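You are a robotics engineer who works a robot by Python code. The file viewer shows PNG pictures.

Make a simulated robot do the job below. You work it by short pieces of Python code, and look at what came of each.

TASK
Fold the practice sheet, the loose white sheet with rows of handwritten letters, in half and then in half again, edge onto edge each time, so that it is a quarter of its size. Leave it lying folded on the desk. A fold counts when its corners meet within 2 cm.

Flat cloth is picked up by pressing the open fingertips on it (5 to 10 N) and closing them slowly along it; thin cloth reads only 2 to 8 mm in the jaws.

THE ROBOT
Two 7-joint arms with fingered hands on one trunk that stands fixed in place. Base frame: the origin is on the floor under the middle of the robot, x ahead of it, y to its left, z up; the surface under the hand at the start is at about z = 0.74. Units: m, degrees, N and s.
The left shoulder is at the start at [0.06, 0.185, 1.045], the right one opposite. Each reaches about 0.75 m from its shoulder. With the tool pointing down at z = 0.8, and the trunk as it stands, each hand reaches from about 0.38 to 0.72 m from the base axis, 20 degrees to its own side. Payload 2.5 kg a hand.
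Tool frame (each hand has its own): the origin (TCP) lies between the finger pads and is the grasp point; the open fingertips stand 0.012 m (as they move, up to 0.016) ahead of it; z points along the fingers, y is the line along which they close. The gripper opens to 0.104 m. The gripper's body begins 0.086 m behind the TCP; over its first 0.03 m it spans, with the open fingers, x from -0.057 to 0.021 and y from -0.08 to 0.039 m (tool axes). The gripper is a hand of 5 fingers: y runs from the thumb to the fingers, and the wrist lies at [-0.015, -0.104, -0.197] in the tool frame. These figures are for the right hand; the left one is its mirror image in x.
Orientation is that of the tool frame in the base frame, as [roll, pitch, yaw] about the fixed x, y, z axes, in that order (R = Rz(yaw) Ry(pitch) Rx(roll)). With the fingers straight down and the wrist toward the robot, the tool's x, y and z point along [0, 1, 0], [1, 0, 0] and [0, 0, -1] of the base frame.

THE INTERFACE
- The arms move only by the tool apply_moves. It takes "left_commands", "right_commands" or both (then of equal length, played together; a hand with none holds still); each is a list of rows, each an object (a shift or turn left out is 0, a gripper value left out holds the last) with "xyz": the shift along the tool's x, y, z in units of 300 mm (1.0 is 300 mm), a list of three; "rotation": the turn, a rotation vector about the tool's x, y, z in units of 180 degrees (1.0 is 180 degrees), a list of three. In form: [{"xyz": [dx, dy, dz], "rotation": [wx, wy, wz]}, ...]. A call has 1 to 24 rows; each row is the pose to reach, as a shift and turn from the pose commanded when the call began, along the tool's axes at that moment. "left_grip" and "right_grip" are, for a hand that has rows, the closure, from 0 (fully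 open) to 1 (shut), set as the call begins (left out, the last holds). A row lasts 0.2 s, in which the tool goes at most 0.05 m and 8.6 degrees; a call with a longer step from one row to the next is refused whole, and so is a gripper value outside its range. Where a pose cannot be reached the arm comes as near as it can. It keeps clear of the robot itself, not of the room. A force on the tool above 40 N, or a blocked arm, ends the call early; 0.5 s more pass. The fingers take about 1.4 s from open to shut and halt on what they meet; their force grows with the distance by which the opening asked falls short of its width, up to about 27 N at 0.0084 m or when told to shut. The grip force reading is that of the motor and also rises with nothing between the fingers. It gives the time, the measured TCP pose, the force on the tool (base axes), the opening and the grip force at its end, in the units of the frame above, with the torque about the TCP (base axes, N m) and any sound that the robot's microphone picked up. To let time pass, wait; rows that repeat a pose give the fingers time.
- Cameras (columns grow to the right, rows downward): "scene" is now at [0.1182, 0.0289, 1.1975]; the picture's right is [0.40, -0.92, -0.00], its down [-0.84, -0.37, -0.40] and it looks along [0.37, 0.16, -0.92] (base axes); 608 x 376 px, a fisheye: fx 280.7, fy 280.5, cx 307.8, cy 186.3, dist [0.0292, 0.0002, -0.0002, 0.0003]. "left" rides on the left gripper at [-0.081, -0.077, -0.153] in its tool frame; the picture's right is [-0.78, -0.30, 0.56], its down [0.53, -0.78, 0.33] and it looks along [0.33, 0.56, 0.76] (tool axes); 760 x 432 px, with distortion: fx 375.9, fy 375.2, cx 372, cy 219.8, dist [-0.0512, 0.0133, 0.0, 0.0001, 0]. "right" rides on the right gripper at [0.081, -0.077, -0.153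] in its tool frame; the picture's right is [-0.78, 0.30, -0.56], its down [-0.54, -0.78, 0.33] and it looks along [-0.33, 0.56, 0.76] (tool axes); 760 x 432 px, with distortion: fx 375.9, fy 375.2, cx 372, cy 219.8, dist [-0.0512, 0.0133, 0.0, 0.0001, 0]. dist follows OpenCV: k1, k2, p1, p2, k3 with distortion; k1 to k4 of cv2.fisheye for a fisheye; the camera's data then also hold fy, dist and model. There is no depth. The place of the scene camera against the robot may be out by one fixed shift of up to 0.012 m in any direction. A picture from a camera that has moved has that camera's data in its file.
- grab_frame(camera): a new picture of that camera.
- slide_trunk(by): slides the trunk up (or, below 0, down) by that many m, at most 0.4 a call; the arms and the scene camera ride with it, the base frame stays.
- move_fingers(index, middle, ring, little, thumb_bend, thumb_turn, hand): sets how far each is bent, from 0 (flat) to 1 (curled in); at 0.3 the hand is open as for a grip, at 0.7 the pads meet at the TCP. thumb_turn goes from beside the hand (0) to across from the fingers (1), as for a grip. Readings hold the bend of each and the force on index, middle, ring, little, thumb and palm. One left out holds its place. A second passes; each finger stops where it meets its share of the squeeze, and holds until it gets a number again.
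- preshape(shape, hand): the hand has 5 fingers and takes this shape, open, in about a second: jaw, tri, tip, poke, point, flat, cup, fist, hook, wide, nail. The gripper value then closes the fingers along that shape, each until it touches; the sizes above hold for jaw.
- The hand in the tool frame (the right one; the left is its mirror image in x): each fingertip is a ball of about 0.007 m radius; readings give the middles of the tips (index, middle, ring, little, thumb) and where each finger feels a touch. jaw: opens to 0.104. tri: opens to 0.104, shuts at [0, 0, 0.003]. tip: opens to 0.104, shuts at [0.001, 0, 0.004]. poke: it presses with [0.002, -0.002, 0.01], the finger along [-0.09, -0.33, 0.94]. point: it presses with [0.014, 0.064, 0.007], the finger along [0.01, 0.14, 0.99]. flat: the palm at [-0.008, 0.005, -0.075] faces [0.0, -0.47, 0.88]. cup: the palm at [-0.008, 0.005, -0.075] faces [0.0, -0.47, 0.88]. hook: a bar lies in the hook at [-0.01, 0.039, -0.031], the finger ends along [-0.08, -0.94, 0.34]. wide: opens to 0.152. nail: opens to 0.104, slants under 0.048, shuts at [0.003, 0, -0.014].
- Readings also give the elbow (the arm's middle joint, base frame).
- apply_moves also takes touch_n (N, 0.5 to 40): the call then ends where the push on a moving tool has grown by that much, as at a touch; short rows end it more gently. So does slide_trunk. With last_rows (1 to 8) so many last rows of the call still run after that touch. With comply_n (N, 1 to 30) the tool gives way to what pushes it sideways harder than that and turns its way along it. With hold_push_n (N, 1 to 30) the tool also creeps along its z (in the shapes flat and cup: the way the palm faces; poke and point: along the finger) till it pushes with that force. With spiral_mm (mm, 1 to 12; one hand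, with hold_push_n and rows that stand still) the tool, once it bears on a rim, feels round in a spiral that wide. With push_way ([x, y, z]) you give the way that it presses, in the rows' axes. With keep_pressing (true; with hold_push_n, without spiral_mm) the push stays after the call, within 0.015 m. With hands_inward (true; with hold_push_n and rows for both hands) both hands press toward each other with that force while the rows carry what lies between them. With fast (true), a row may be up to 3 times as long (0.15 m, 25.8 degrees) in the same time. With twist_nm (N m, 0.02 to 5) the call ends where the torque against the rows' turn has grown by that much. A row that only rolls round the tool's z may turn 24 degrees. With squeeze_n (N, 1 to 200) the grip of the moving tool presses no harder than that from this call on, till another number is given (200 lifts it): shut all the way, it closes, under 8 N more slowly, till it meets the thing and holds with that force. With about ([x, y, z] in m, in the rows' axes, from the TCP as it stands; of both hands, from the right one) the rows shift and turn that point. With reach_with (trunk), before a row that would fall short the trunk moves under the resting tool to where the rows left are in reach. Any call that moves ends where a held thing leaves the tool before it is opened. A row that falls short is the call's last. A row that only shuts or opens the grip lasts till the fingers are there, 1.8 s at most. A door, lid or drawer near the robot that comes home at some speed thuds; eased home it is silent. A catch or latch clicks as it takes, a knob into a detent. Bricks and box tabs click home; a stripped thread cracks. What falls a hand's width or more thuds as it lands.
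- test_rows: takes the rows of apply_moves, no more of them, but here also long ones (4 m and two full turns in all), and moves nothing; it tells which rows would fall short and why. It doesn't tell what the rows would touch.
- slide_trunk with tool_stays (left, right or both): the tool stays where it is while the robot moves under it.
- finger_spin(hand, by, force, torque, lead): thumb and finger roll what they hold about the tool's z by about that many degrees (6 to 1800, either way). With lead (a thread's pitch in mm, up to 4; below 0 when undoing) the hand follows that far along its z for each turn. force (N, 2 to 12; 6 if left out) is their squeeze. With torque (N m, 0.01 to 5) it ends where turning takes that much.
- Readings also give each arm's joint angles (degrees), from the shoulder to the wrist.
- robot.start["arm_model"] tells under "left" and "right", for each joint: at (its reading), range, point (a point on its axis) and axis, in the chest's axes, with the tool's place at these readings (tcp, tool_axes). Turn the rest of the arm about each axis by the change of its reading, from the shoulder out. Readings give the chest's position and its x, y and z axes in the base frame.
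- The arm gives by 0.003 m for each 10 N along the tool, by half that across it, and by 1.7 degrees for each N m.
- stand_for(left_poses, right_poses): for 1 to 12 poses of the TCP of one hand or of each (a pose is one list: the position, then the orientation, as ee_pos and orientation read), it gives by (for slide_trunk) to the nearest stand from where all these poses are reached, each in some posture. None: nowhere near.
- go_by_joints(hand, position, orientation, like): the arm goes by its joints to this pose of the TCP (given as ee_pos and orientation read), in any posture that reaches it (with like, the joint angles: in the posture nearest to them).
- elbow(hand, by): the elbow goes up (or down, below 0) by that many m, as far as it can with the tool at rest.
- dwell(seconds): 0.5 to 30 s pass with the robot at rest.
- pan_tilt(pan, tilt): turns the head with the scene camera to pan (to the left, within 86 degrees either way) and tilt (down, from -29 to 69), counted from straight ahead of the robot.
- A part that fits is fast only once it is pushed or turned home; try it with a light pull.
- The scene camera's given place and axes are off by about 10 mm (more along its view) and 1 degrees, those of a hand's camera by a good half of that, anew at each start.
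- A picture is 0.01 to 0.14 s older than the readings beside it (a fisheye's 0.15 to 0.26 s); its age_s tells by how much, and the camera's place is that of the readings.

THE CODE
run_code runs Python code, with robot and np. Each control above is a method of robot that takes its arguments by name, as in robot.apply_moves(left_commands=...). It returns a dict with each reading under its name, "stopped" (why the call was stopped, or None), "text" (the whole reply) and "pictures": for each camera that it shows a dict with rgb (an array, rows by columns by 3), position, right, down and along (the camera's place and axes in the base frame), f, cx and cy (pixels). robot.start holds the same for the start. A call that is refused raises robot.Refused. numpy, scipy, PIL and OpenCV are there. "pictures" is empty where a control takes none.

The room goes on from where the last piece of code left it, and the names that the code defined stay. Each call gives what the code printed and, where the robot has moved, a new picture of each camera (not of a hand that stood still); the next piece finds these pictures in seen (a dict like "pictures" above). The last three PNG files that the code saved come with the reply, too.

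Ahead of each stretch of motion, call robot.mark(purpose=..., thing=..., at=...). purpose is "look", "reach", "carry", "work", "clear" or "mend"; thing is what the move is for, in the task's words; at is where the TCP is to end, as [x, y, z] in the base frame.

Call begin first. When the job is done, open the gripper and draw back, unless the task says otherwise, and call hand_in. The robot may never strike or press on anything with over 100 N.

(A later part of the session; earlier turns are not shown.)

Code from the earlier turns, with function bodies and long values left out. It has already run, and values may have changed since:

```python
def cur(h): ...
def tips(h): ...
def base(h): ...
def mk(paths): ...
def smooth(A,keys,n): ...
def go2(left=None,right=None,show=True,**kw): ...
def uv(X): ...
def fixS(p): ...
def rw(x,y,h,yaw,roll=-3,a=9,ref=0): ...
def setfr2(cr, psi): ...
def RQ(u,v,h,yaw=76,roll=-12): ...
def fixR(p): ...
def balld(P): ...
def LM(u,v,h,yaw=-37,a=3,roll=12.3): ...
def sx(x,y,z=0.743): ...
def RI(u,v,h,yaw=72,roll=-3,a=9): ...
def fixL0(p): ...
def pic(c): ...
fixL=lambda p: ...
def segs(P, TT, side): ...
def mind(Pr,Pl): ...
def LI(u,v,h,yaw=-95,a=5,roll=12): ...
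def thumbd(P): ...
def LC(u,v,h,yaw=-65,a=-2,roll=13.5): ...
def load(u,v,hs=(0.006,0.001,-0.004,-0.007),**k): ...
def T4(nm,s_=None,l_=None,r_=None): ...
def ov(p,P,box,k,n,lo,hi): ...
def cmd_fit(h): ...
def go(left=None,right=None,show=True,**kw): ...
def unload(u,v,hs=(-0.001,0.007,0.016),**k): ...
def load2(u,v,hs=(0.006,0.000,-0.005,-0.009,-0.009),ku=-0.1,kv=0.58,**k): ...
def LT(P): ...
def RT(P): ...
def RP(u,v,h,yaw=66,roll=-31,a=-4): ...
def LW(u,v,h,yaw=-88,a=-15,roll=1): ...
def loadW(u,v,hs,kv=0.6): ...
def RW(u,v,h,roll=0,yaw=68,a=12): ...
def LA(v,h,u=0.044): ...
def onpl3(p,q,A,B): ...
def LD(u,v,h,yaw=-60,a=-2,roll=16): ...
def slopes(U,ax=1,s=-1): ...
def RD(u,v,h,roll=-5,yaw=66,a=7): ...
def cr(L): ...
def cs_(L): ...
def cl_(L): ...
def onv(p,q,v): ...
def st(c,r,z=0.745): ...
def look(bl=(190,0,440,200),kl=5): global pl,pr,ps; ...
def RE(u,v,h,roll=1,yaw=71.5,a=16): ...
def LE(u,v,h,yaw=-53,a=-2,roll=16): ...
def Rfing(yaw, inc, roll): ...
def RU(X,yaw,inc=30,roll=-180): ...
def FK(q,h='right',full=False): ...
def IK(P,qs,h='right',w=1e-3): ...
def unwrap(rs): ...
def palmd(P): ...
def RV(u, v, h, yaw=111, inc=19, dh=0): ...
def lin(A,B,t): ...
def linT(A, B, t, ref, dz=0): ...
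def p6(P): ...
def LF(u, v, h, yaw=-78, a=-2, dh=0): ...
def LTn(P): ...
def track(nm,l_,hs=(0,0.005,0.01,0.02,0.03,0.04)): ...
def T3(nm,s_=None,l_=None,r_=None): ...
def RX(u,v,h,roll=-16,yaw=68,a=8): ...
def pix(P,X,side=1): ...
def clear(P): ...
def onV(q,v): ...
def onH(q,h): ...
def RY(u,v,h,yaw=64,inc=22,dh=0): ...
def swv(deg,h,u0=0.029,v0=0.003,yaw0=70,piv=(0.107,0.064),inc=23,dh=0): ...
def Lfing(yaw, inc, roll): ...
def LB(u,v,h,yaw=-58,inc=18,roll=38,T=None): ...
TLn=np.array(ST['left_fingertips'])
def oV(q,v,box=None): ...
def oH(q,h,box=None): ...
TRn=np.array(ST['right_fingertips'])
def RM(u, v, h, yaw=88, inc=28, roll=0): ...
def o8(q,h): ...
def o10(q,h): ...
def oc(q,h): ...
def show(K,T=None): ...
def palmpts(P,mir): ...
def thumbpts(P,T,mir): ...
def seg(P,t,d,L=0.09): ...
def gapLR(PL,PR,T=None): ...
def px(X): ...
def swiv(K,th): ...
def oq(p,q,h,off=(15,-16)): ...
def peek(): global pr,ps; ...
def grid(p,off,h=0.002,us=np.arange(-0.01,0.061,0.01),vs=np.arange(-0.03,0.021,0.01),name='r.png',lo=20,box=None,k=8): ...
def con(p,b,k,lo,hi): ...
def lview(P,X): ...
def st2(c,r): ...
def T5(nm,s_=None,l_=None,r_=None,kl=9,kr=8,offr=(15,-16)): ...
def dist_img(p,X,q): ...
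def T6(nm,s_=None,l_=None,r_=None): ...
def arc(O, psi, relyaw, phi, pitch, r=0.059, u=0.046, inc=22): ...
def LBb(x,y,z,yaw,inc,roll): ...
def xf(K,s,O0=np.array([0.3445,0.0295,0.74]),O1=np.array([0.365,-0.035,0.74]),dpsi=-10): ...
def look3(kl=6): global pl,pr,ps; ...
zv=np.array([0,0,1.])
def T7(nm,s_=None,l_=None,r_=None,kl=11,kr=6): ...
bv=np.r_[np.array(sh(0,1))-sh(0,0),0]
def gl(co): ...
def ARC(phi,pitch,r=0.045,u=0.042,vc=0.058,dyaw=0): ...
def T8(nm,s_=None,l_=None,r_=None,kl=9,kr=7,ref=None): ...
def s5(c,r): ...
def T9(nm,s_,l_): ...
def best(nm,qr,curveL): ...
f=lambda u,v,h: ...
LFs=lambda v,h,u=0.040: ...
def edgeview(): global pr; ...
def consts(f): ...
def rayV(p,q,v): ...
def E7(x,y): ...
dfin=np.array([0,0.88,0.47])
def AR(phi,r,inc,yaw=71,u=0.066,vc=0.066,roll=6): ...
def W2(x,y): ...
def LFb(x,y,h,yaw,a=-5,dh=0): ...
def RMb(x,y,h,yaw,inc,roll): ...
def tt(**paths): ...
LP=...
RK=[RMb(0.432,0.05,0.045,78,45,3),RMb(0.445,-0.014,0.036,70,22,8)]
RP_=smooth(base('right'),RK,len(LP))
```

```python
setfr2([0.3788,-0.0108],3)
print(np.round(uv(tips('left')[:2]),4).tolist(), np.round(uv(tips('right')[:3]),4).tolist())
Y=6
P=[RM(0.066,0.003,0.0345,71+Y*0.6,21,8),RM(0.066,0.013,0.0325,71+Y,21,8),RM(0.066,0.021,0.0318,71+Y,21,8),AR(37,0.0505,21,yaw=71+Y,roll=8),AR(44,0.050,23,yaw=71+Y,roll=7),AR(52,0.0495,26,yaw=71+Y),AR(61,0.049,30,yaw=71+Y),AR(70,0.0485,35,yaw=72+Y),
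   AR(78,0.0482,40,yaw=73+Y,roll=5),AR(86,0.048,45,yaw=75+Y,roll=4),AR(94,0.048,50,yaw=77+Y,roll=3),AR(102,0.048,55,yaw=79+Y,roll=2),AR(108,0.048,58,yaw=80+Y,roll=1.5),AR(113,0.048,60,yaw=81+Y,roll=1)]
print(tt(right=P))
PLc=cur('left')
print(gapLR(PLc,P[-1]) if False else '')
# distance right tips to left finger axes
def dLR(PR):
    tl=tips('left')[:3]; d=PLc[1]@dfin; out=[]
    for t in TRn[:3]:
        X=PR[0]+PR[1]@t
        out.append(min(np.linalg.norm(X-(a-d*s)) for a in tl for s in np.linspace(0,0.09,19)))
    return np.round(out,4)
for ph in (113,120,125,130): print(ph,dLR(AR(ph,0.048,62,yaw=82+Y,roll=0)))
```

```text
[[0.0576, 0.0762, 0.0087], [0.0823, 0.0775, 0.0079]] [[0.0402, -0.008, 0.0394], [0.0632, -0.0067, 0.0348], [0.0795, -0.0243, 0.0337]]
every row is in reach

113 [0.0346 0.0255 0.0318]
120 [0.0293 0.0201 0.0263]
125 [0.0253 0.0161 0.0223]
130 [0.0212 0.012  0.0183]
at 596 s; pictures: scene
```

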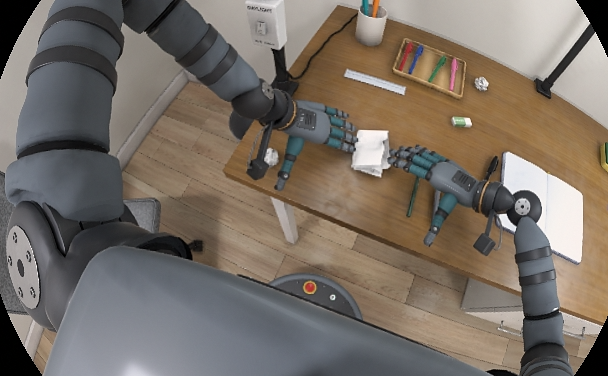

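```python
robot.mark(purpose='work',thing='practice sheet: tip the packet over',at=list(P[-1][0]))
r=go2(right=P+[P[-1]])
XR=(0.34,0.56); YR=(-0.04,0.16)
look3(5)
```

```text
stopped: None t 600.1 chest [0.0051, 0.0013, 1.0957]
right [0.4232, -0.0215, 0.8115] [-158.3, -0.5, 176.4] F [-0.1, 0.3, 0.7] w 0.1649 g 0.0 ff [0.0, 0.0, 0.0, 0.0, 0.1, 0.0] q [57.2, 16.1, -56.6, 88.6, -116.1, 95.5, 152.5]
R [[0.0434, 0.0789, 0.0557], [0.0647, 0.0842, 0.0472], [0.0862, 0.0758, 0.054]] L [[0.0577, 0.0772, 0.0099], [0.0823, 0.0785, 0.0091]]
at 600 s; pictures: scene, right, r.png, s.png, l.png
```

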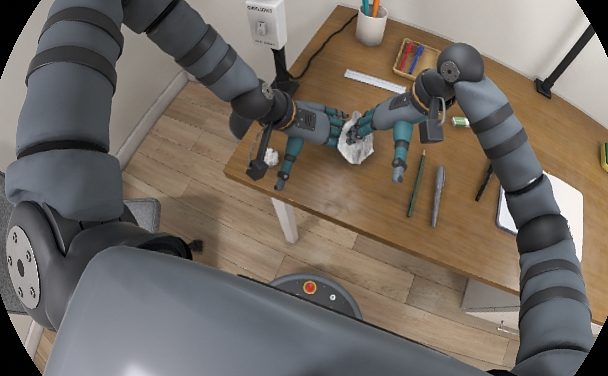

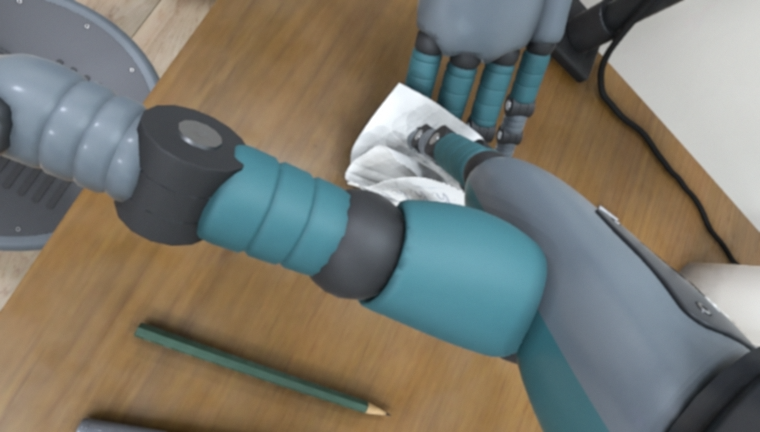

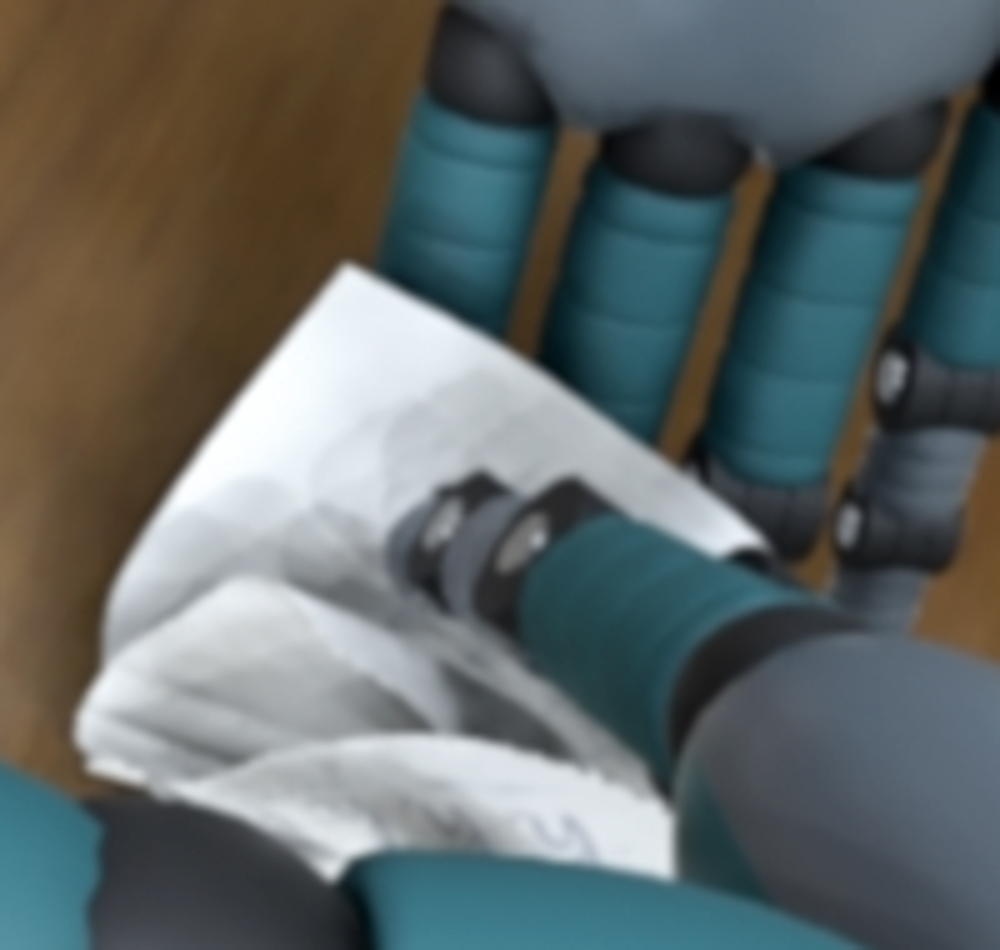

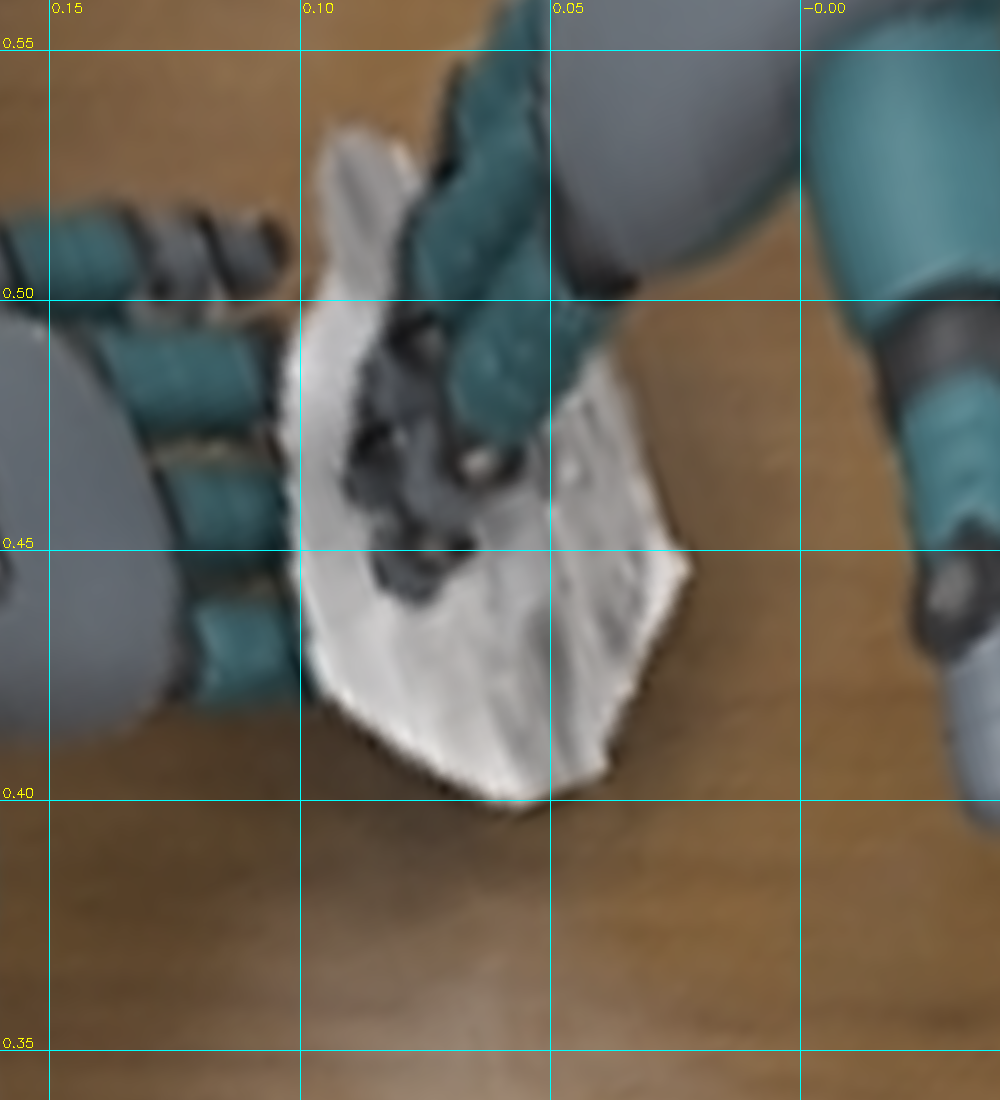

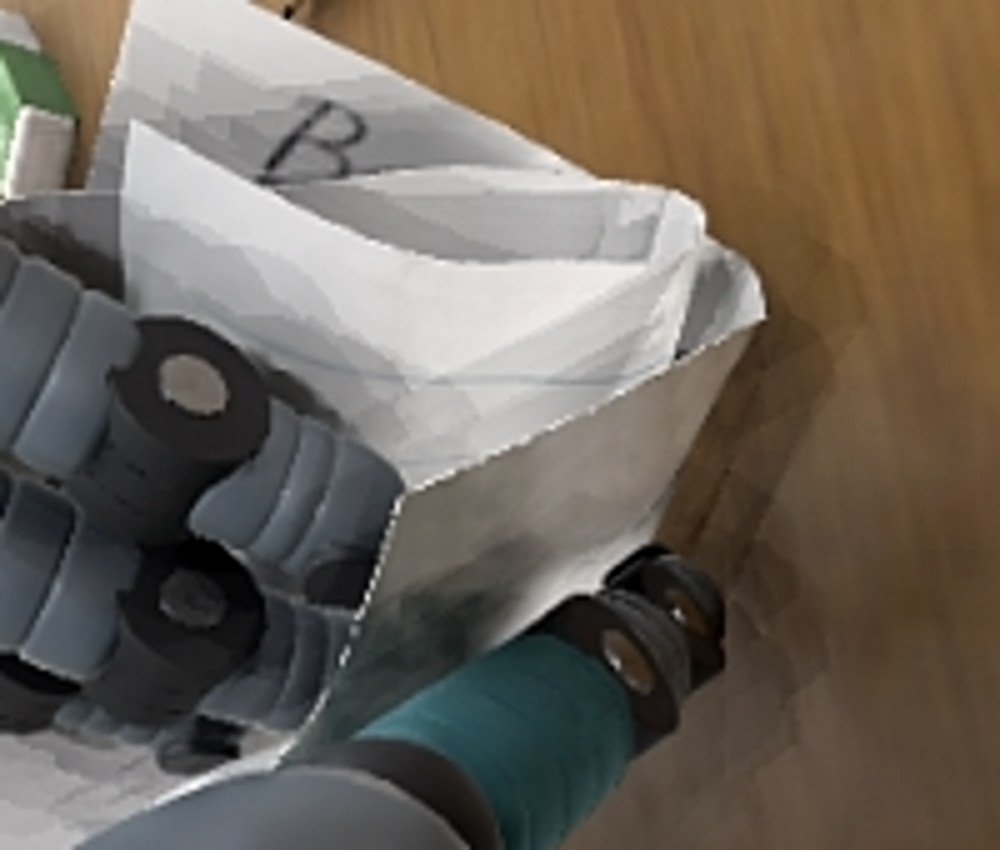

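```python
PL0=base('left')
def Lback(dv,dh): return (PL0[0]+bv*dv+zv*dh,PL0[1])
def dLR2(PL,PR):
    d=PL[1]@dfin; out=[]
    tl=[PL[0]+PL[1]@t for t in TLn[:3]]
    for t in TRn[:3]:
        X=PR[0]+PR[1]@t
        out.append(min(np.linalg.norm(X-(a-d*s)) for a in tl for s in np.linspace(0,0.09,46)))
    return np.round(out,4)
for inc in (66,72,78):
    print(inc,tt(right=[AR(120,0.047,inc,yaw=88,roll=0),AR(140,0.047,inc,yaw=88,roll=0)]))
for dv,dh in ((0,0),(0.008,0),(0.016,0),(0.03,0.002)):
    print(dv,[(ph,float(dLR2(Lback(dv,dh),AR(ph,0.047,72,yaw=88,roll=0)).min())) for ph in (116,120,124,128,132,136,140,145)])
```

```text
66 every row is in reach
72 every row is in reach
78 every row is in reach
0 [(116, 0.0226), (120, 0.0195), (124, 0.0163), (128, 0.0131), (132, 0.0099), (136, 0.0067), (140, 0.0035), (145, 0.0015)]
0.008 [(116, 0.0282), (120, 0.0251), (124, 0.022), (128, 0.0188), (132, 0.0156), (136, 0.0124), (140, 0.0094), (145, 0.006)]
0.016 [(116, 0.034), (120, 0.0309), (124, 0.0278), (128, 0.0247), (132, 0.0215), (136, 0.0185), (140, 0.0155), (145, 0.0121)]
0.03 [(116, 0.0417), (120, 0.0388), (124, 0.0358), (128, 0.0327), (132, 0.0297), (136, 0.0266), (140, 0.0235), (145, 0.0197)]
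at 600 s; pictures: scene
```

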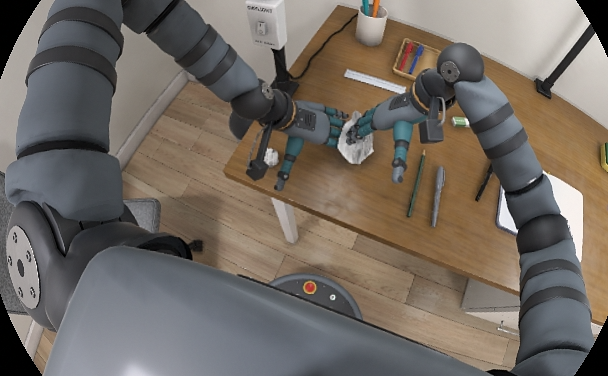

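```python
P=[AR(115,0.0475,66,yaw=88,roll=0),AR(117,0.047,71,yaw=88,roll=0),AR(119,0.047,75,yaw=88,roll=0),AR(122,0.047,75,yaw=88,roll=0),AR(125.5,0.047,75,yaw=88,roll=0),AR(129,0.047,75,yaw=88,roll=0),AR(132,0.047,75,yaw=88,roll=0),AR(132,0.047,75,yaw=88,roll=0)]
LP=[Lback(0,0),Lback(0,0),Lback(0.001,0.0005),Lback(0.004,0.001),Lback(0.008,0.001),Lback(0.012,0.001),Lback(0.016,0.001),Lback(0.016,0.001)]
print([float(dLR2(a,b).min()) for a,b in zip(LP,P)], tt(left=LP,right=P))
robot.mark(purpose='work',thing='practice sheet: tip the packet over',at=list(P[-1][0]))
r=go2(left=LP,right=P)
look3(5)
```

```text
[0.0235, 0.0218, 0.0206, 0.02, 0.0201, 0.0203, 0.0209, 0.0209] every row is in reach
stopped: None t 602.4 chest [0.005, 0.0005, 1.0973]
left [0.4155, 0.1845, 0.7472] [-169.1, -21.8, 17.8] F [0.2, 0.6, 0.1] w 0.1679 g 0.0 ff [0.0, 0.0, 0.0, 0.1, 0.0, 0.0] q [-65.5, 142.7, 18.3, 117.2, 3.5, -19.3, 67.5]
right [0.4251, 0.002, 0.8264] [-143.2, -0.1, 178.1] F [0.3, -0.3, 1.3] w 0.1649 g 0.0 ff [0.0, 0.0, 0.1, 0.1, 0.0, 0.1] q [69.8, 4.8, -71.2, 75.9, -114.0, 100.2, 157.4]
R [[0.0433, 0.095, 0.0473], [0.0652, 0.0979, 0.0373], [0.0861, 0.0927, 0.0454]] L [[0.0593, 0.092, 0.01], [0.0849, 0.0937, 0.0087]]
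at 602 s; pictures: scene, right, left, r.png, s.png, l.png
```

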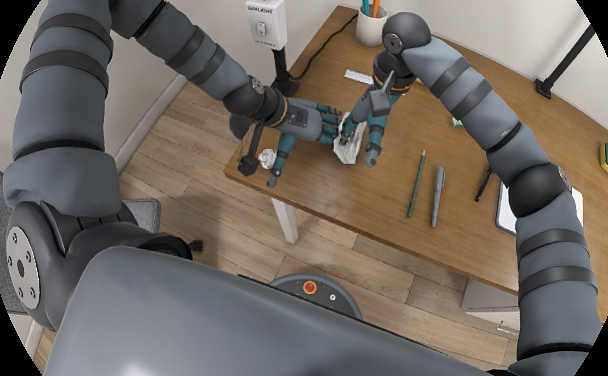

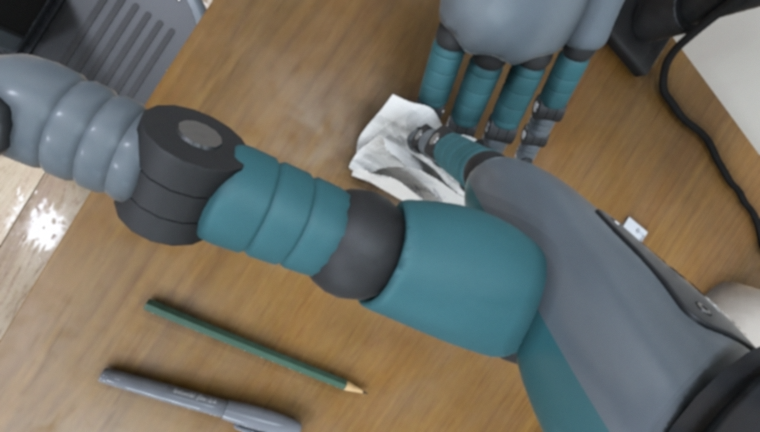

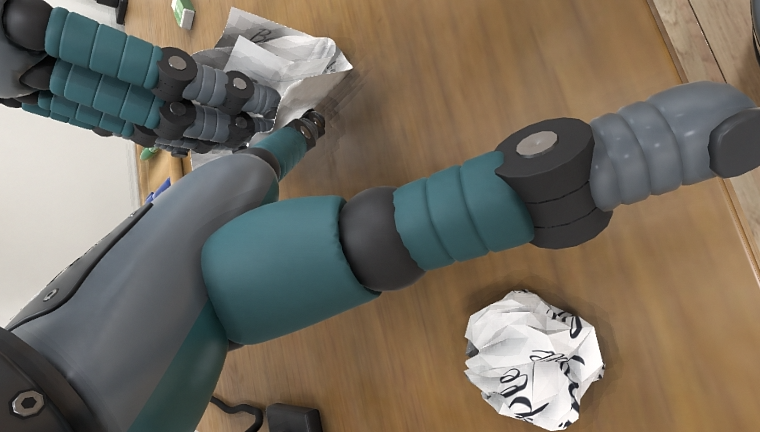

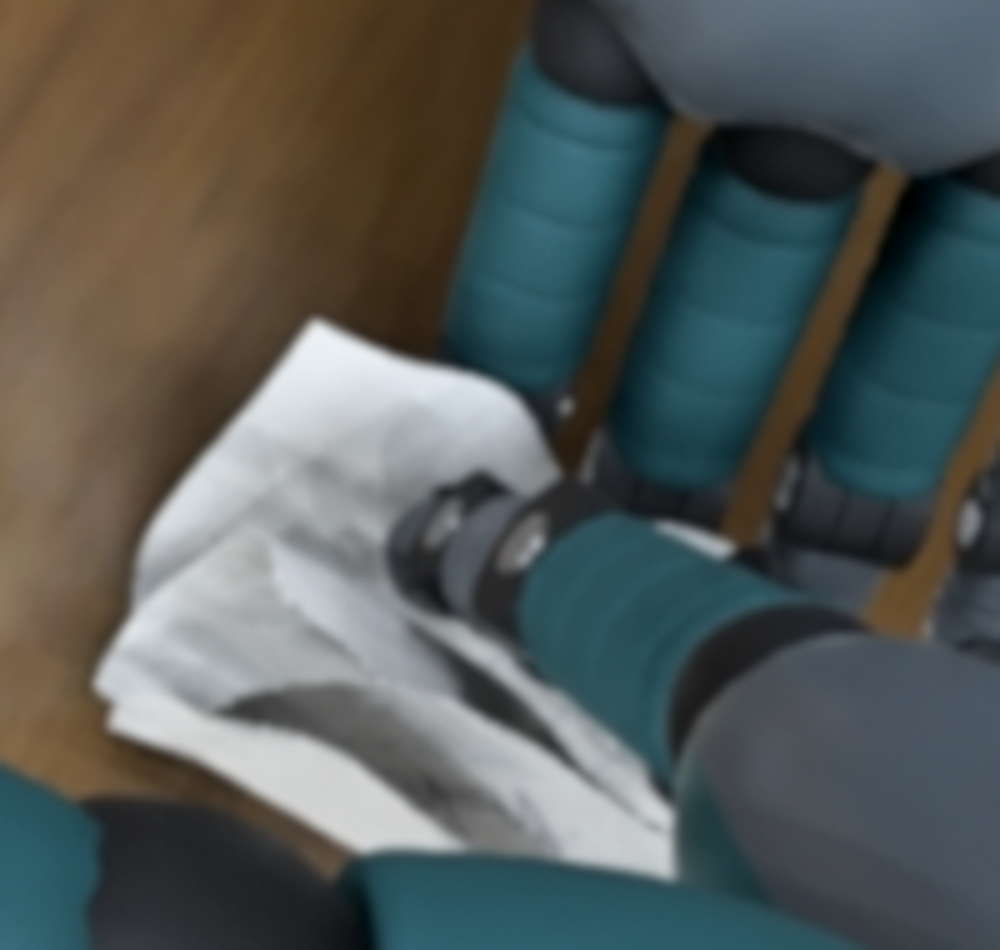

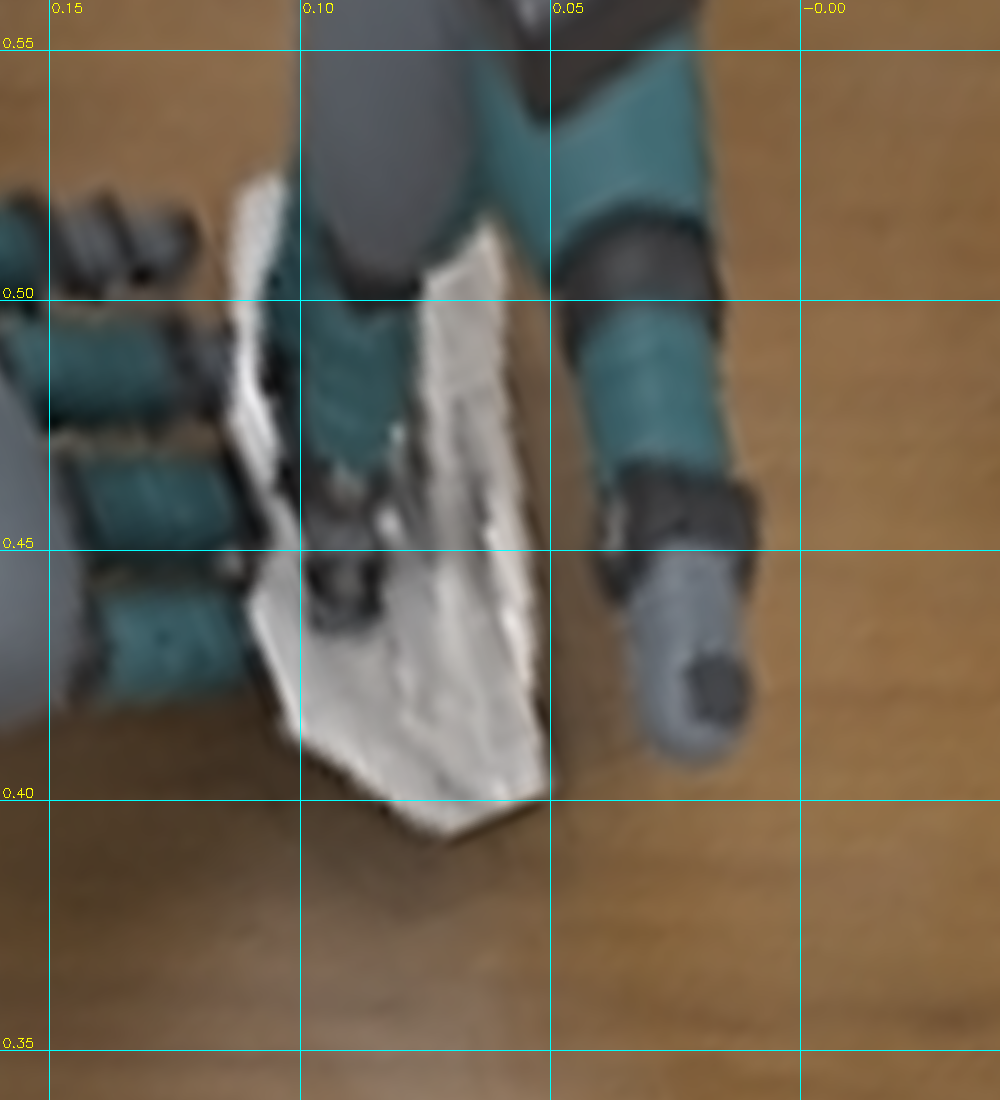

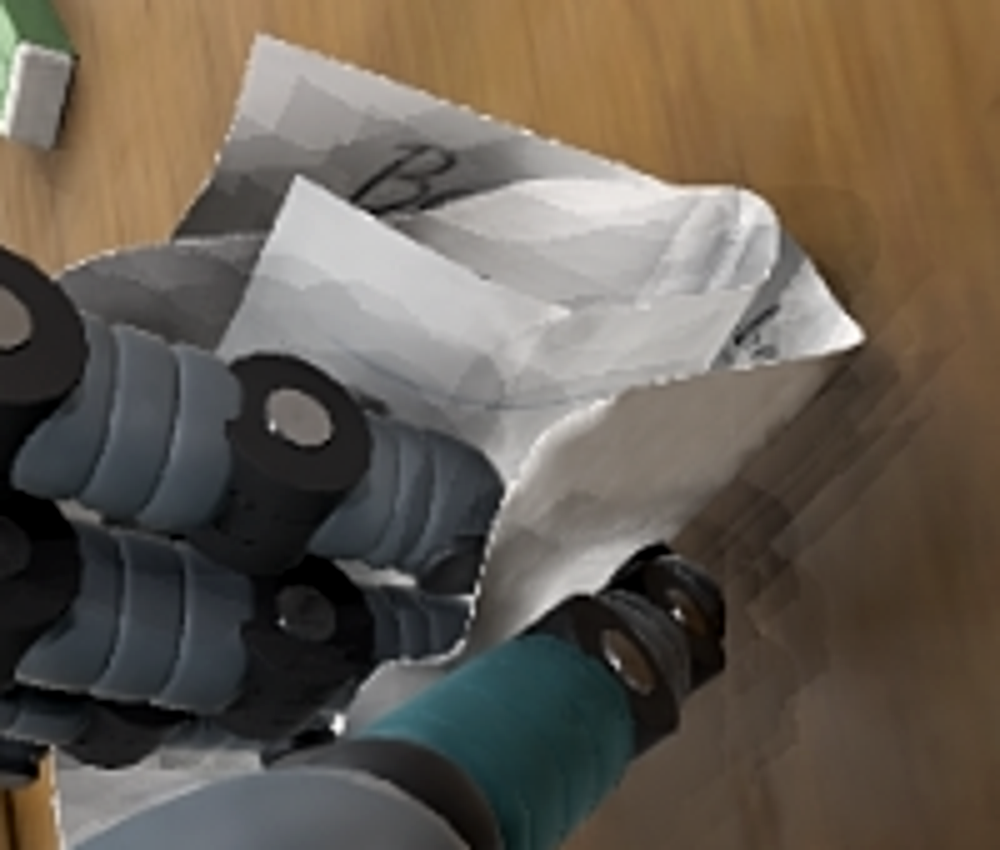

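```python
LP=[Lback(0.020,0.0005),Lback(0.026,0.0005),Lback(0.027,0.0005)]
robot.mark(purpose='work',thing='practice sheet: tip the packet over',at=list(LP[-1][0]))
r=go2(left=LP)
look3(5)
```

```text
stopped: None t 603.2 chest [0.0049, 0.0007, 1.0973]
left [0.4157, 0.1949, 0.7469] [-169.2, -21.7, 17.8] F [0.6, -0.8, 0.9] w 0.1679 g 0.0 ff [0.0, 0.0, 0.0, 0.0, 0.0, 0.0] q [-64.9, 140.7, 17.3, 116.4, 2.4, -17.5, 66.6]
R [[0.0433, 0.095, 0.047], [0.0652, 0.0982, 0.0364], [0.0861, 0.0927, 0.0451]] L [[0.0599, 0.1024, 0.0099], [0.0858, 0.1035, 0.0092]]
at 603 s; pictures: scene, left, r.png, s.png, l.png
```

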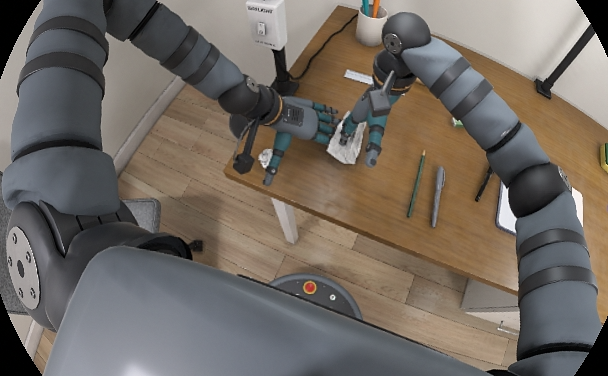

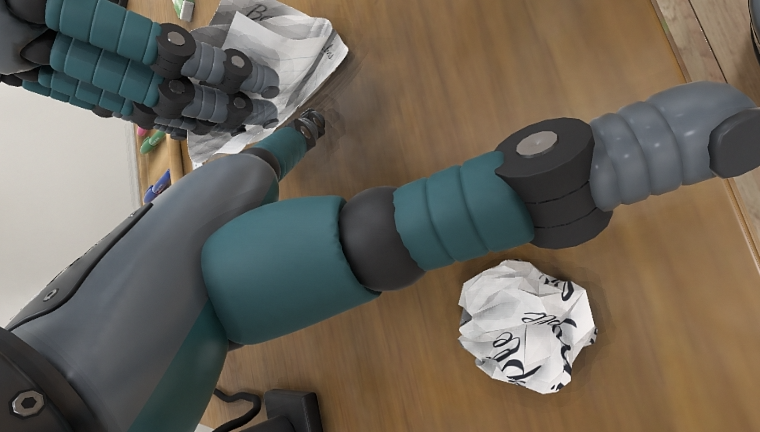

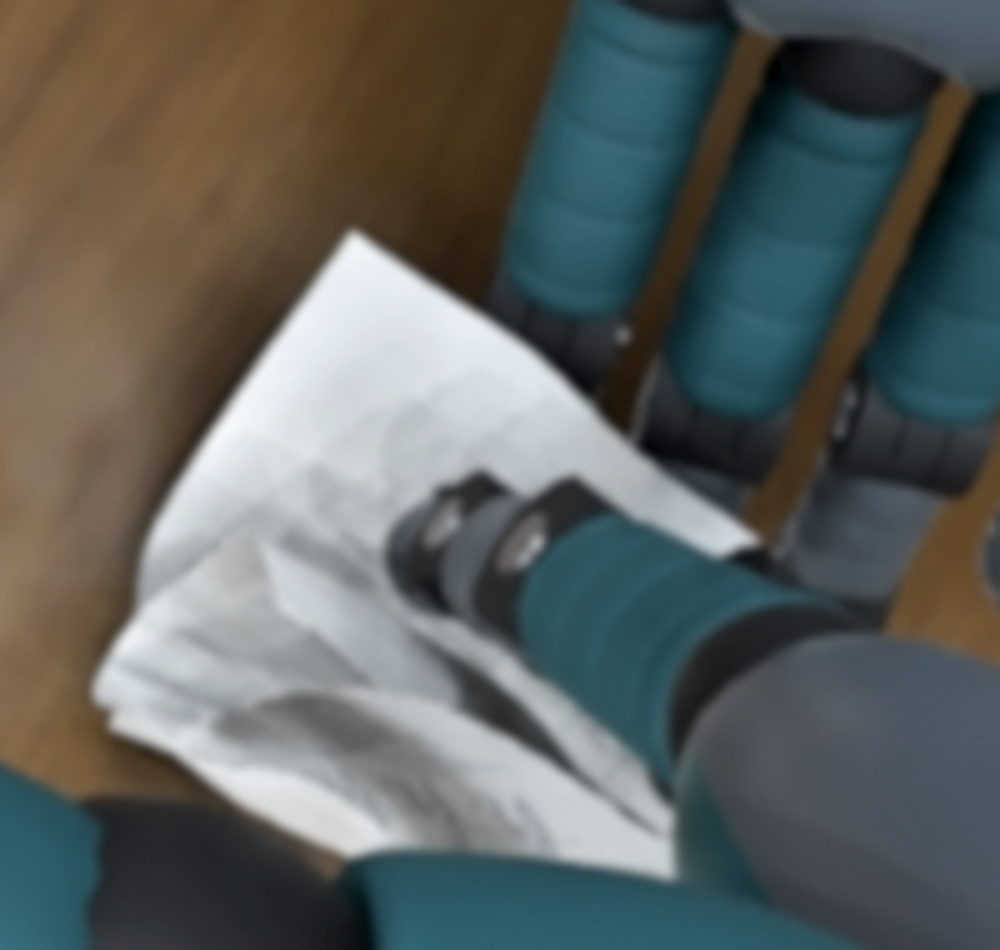

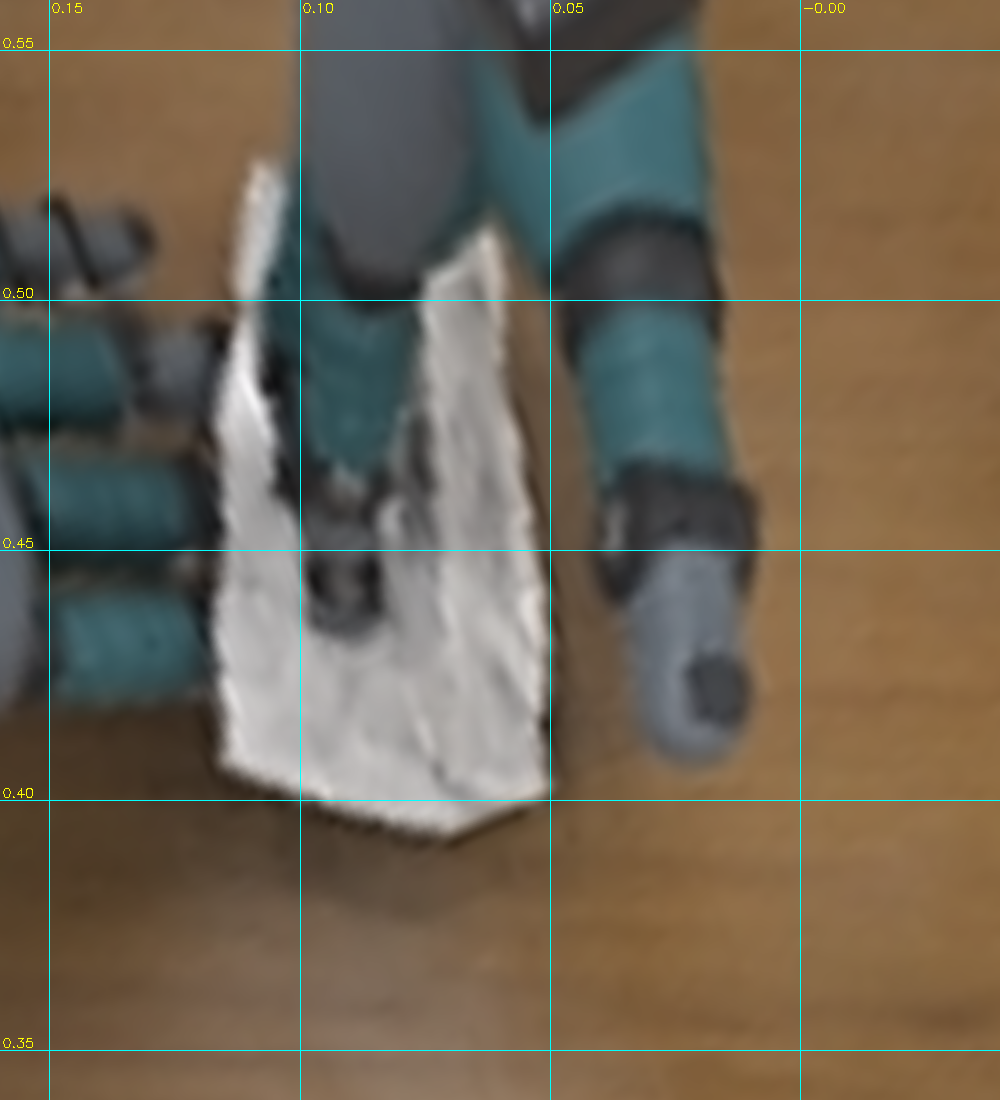

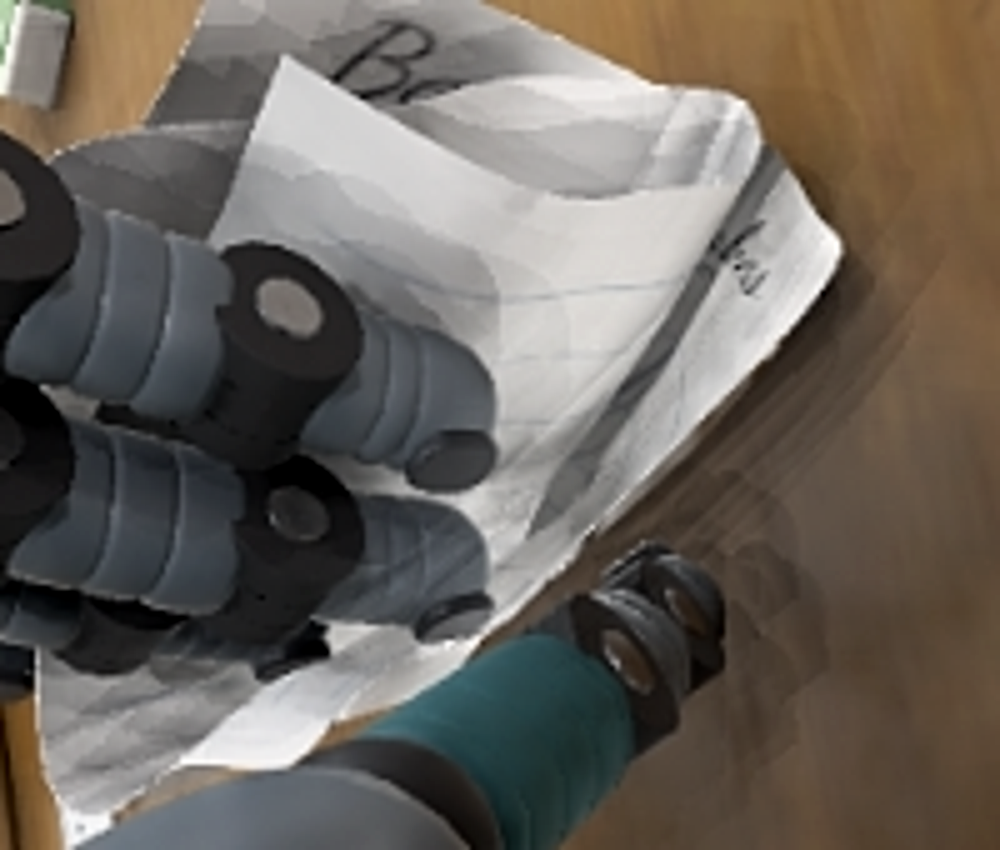

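```python
LP=[Lback(0.031,0.001),Lback(0.037,0.002),Lback(0.044,0.003),Lback(0.052,0.004),Lback(0.058,0.005),Lback(0.060,0.005)]
P=[RM(0.066,0.100,0.0375,88,76,0),RM(0.066,0.104,0.0365,88,77,0),RM(0.066,0.109,0.035,88,78,0),RM(0.066,0.114,0.034,88,78,0),RM(0.066,0.118,0.033,88,78,0),RM(0.066,0.119,0.033,88,78,0)]
print([float(dLR2(a,b).min()) for a,b in zip(LP,P)],[float(palmd(K).min()) for K in LP], tt(left=LP,right=P))
robot.mark(purpose='work',thing='practice sheet: lower the packet onto its other side',at=list(P[-1][0]))
r=go2(left=LP,right=P)
look3(5)
```

```text
[0.0293, 0.0286, 0.0275, 0.0276, 0.0273, 0.028] [0.024, 0.022, 0.02, 0.019, 0.019, 0.019] every row is in reach
stopped: None t 605.0 chest [0.0047, 0.0022, 1.0956]
left [0.4187, 0.2277, 0.7511] [-169.1, -21.8, 17.7] F [0.3, -0.1, -0.6] w 0.1679 g 0.1 ff [0.1, 0.1, 0.0, 0.0, 0.1, 0.0] q [-61.0, 135.6, 13.2, 114.9, 0.5, -11.9, 64.2]
right [0.424, 0.0256, 0.8261] [-140.3, -0.2, 178.1] F [-0.1, 0.0, 0.1] w 0.1649 g 0.1 ff [0.1, 0.0, 0.0, 0.0, 0.0, 0.1] q [73.9, -1.8, -76.6, 68.0, -111.2, 98.9, 158.5]
R [[0.0431, 0.1165, 0.0428], [0.065, 0.1192, 0.0319], [0.086, 0.1142, 0.0408]] L [[0.0645, 0.135, 0.0139], [0.0904, 0.1361, 0.0132]]
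at 605 s; pictures: scene, right, left, r.png, s.png, l.png
```

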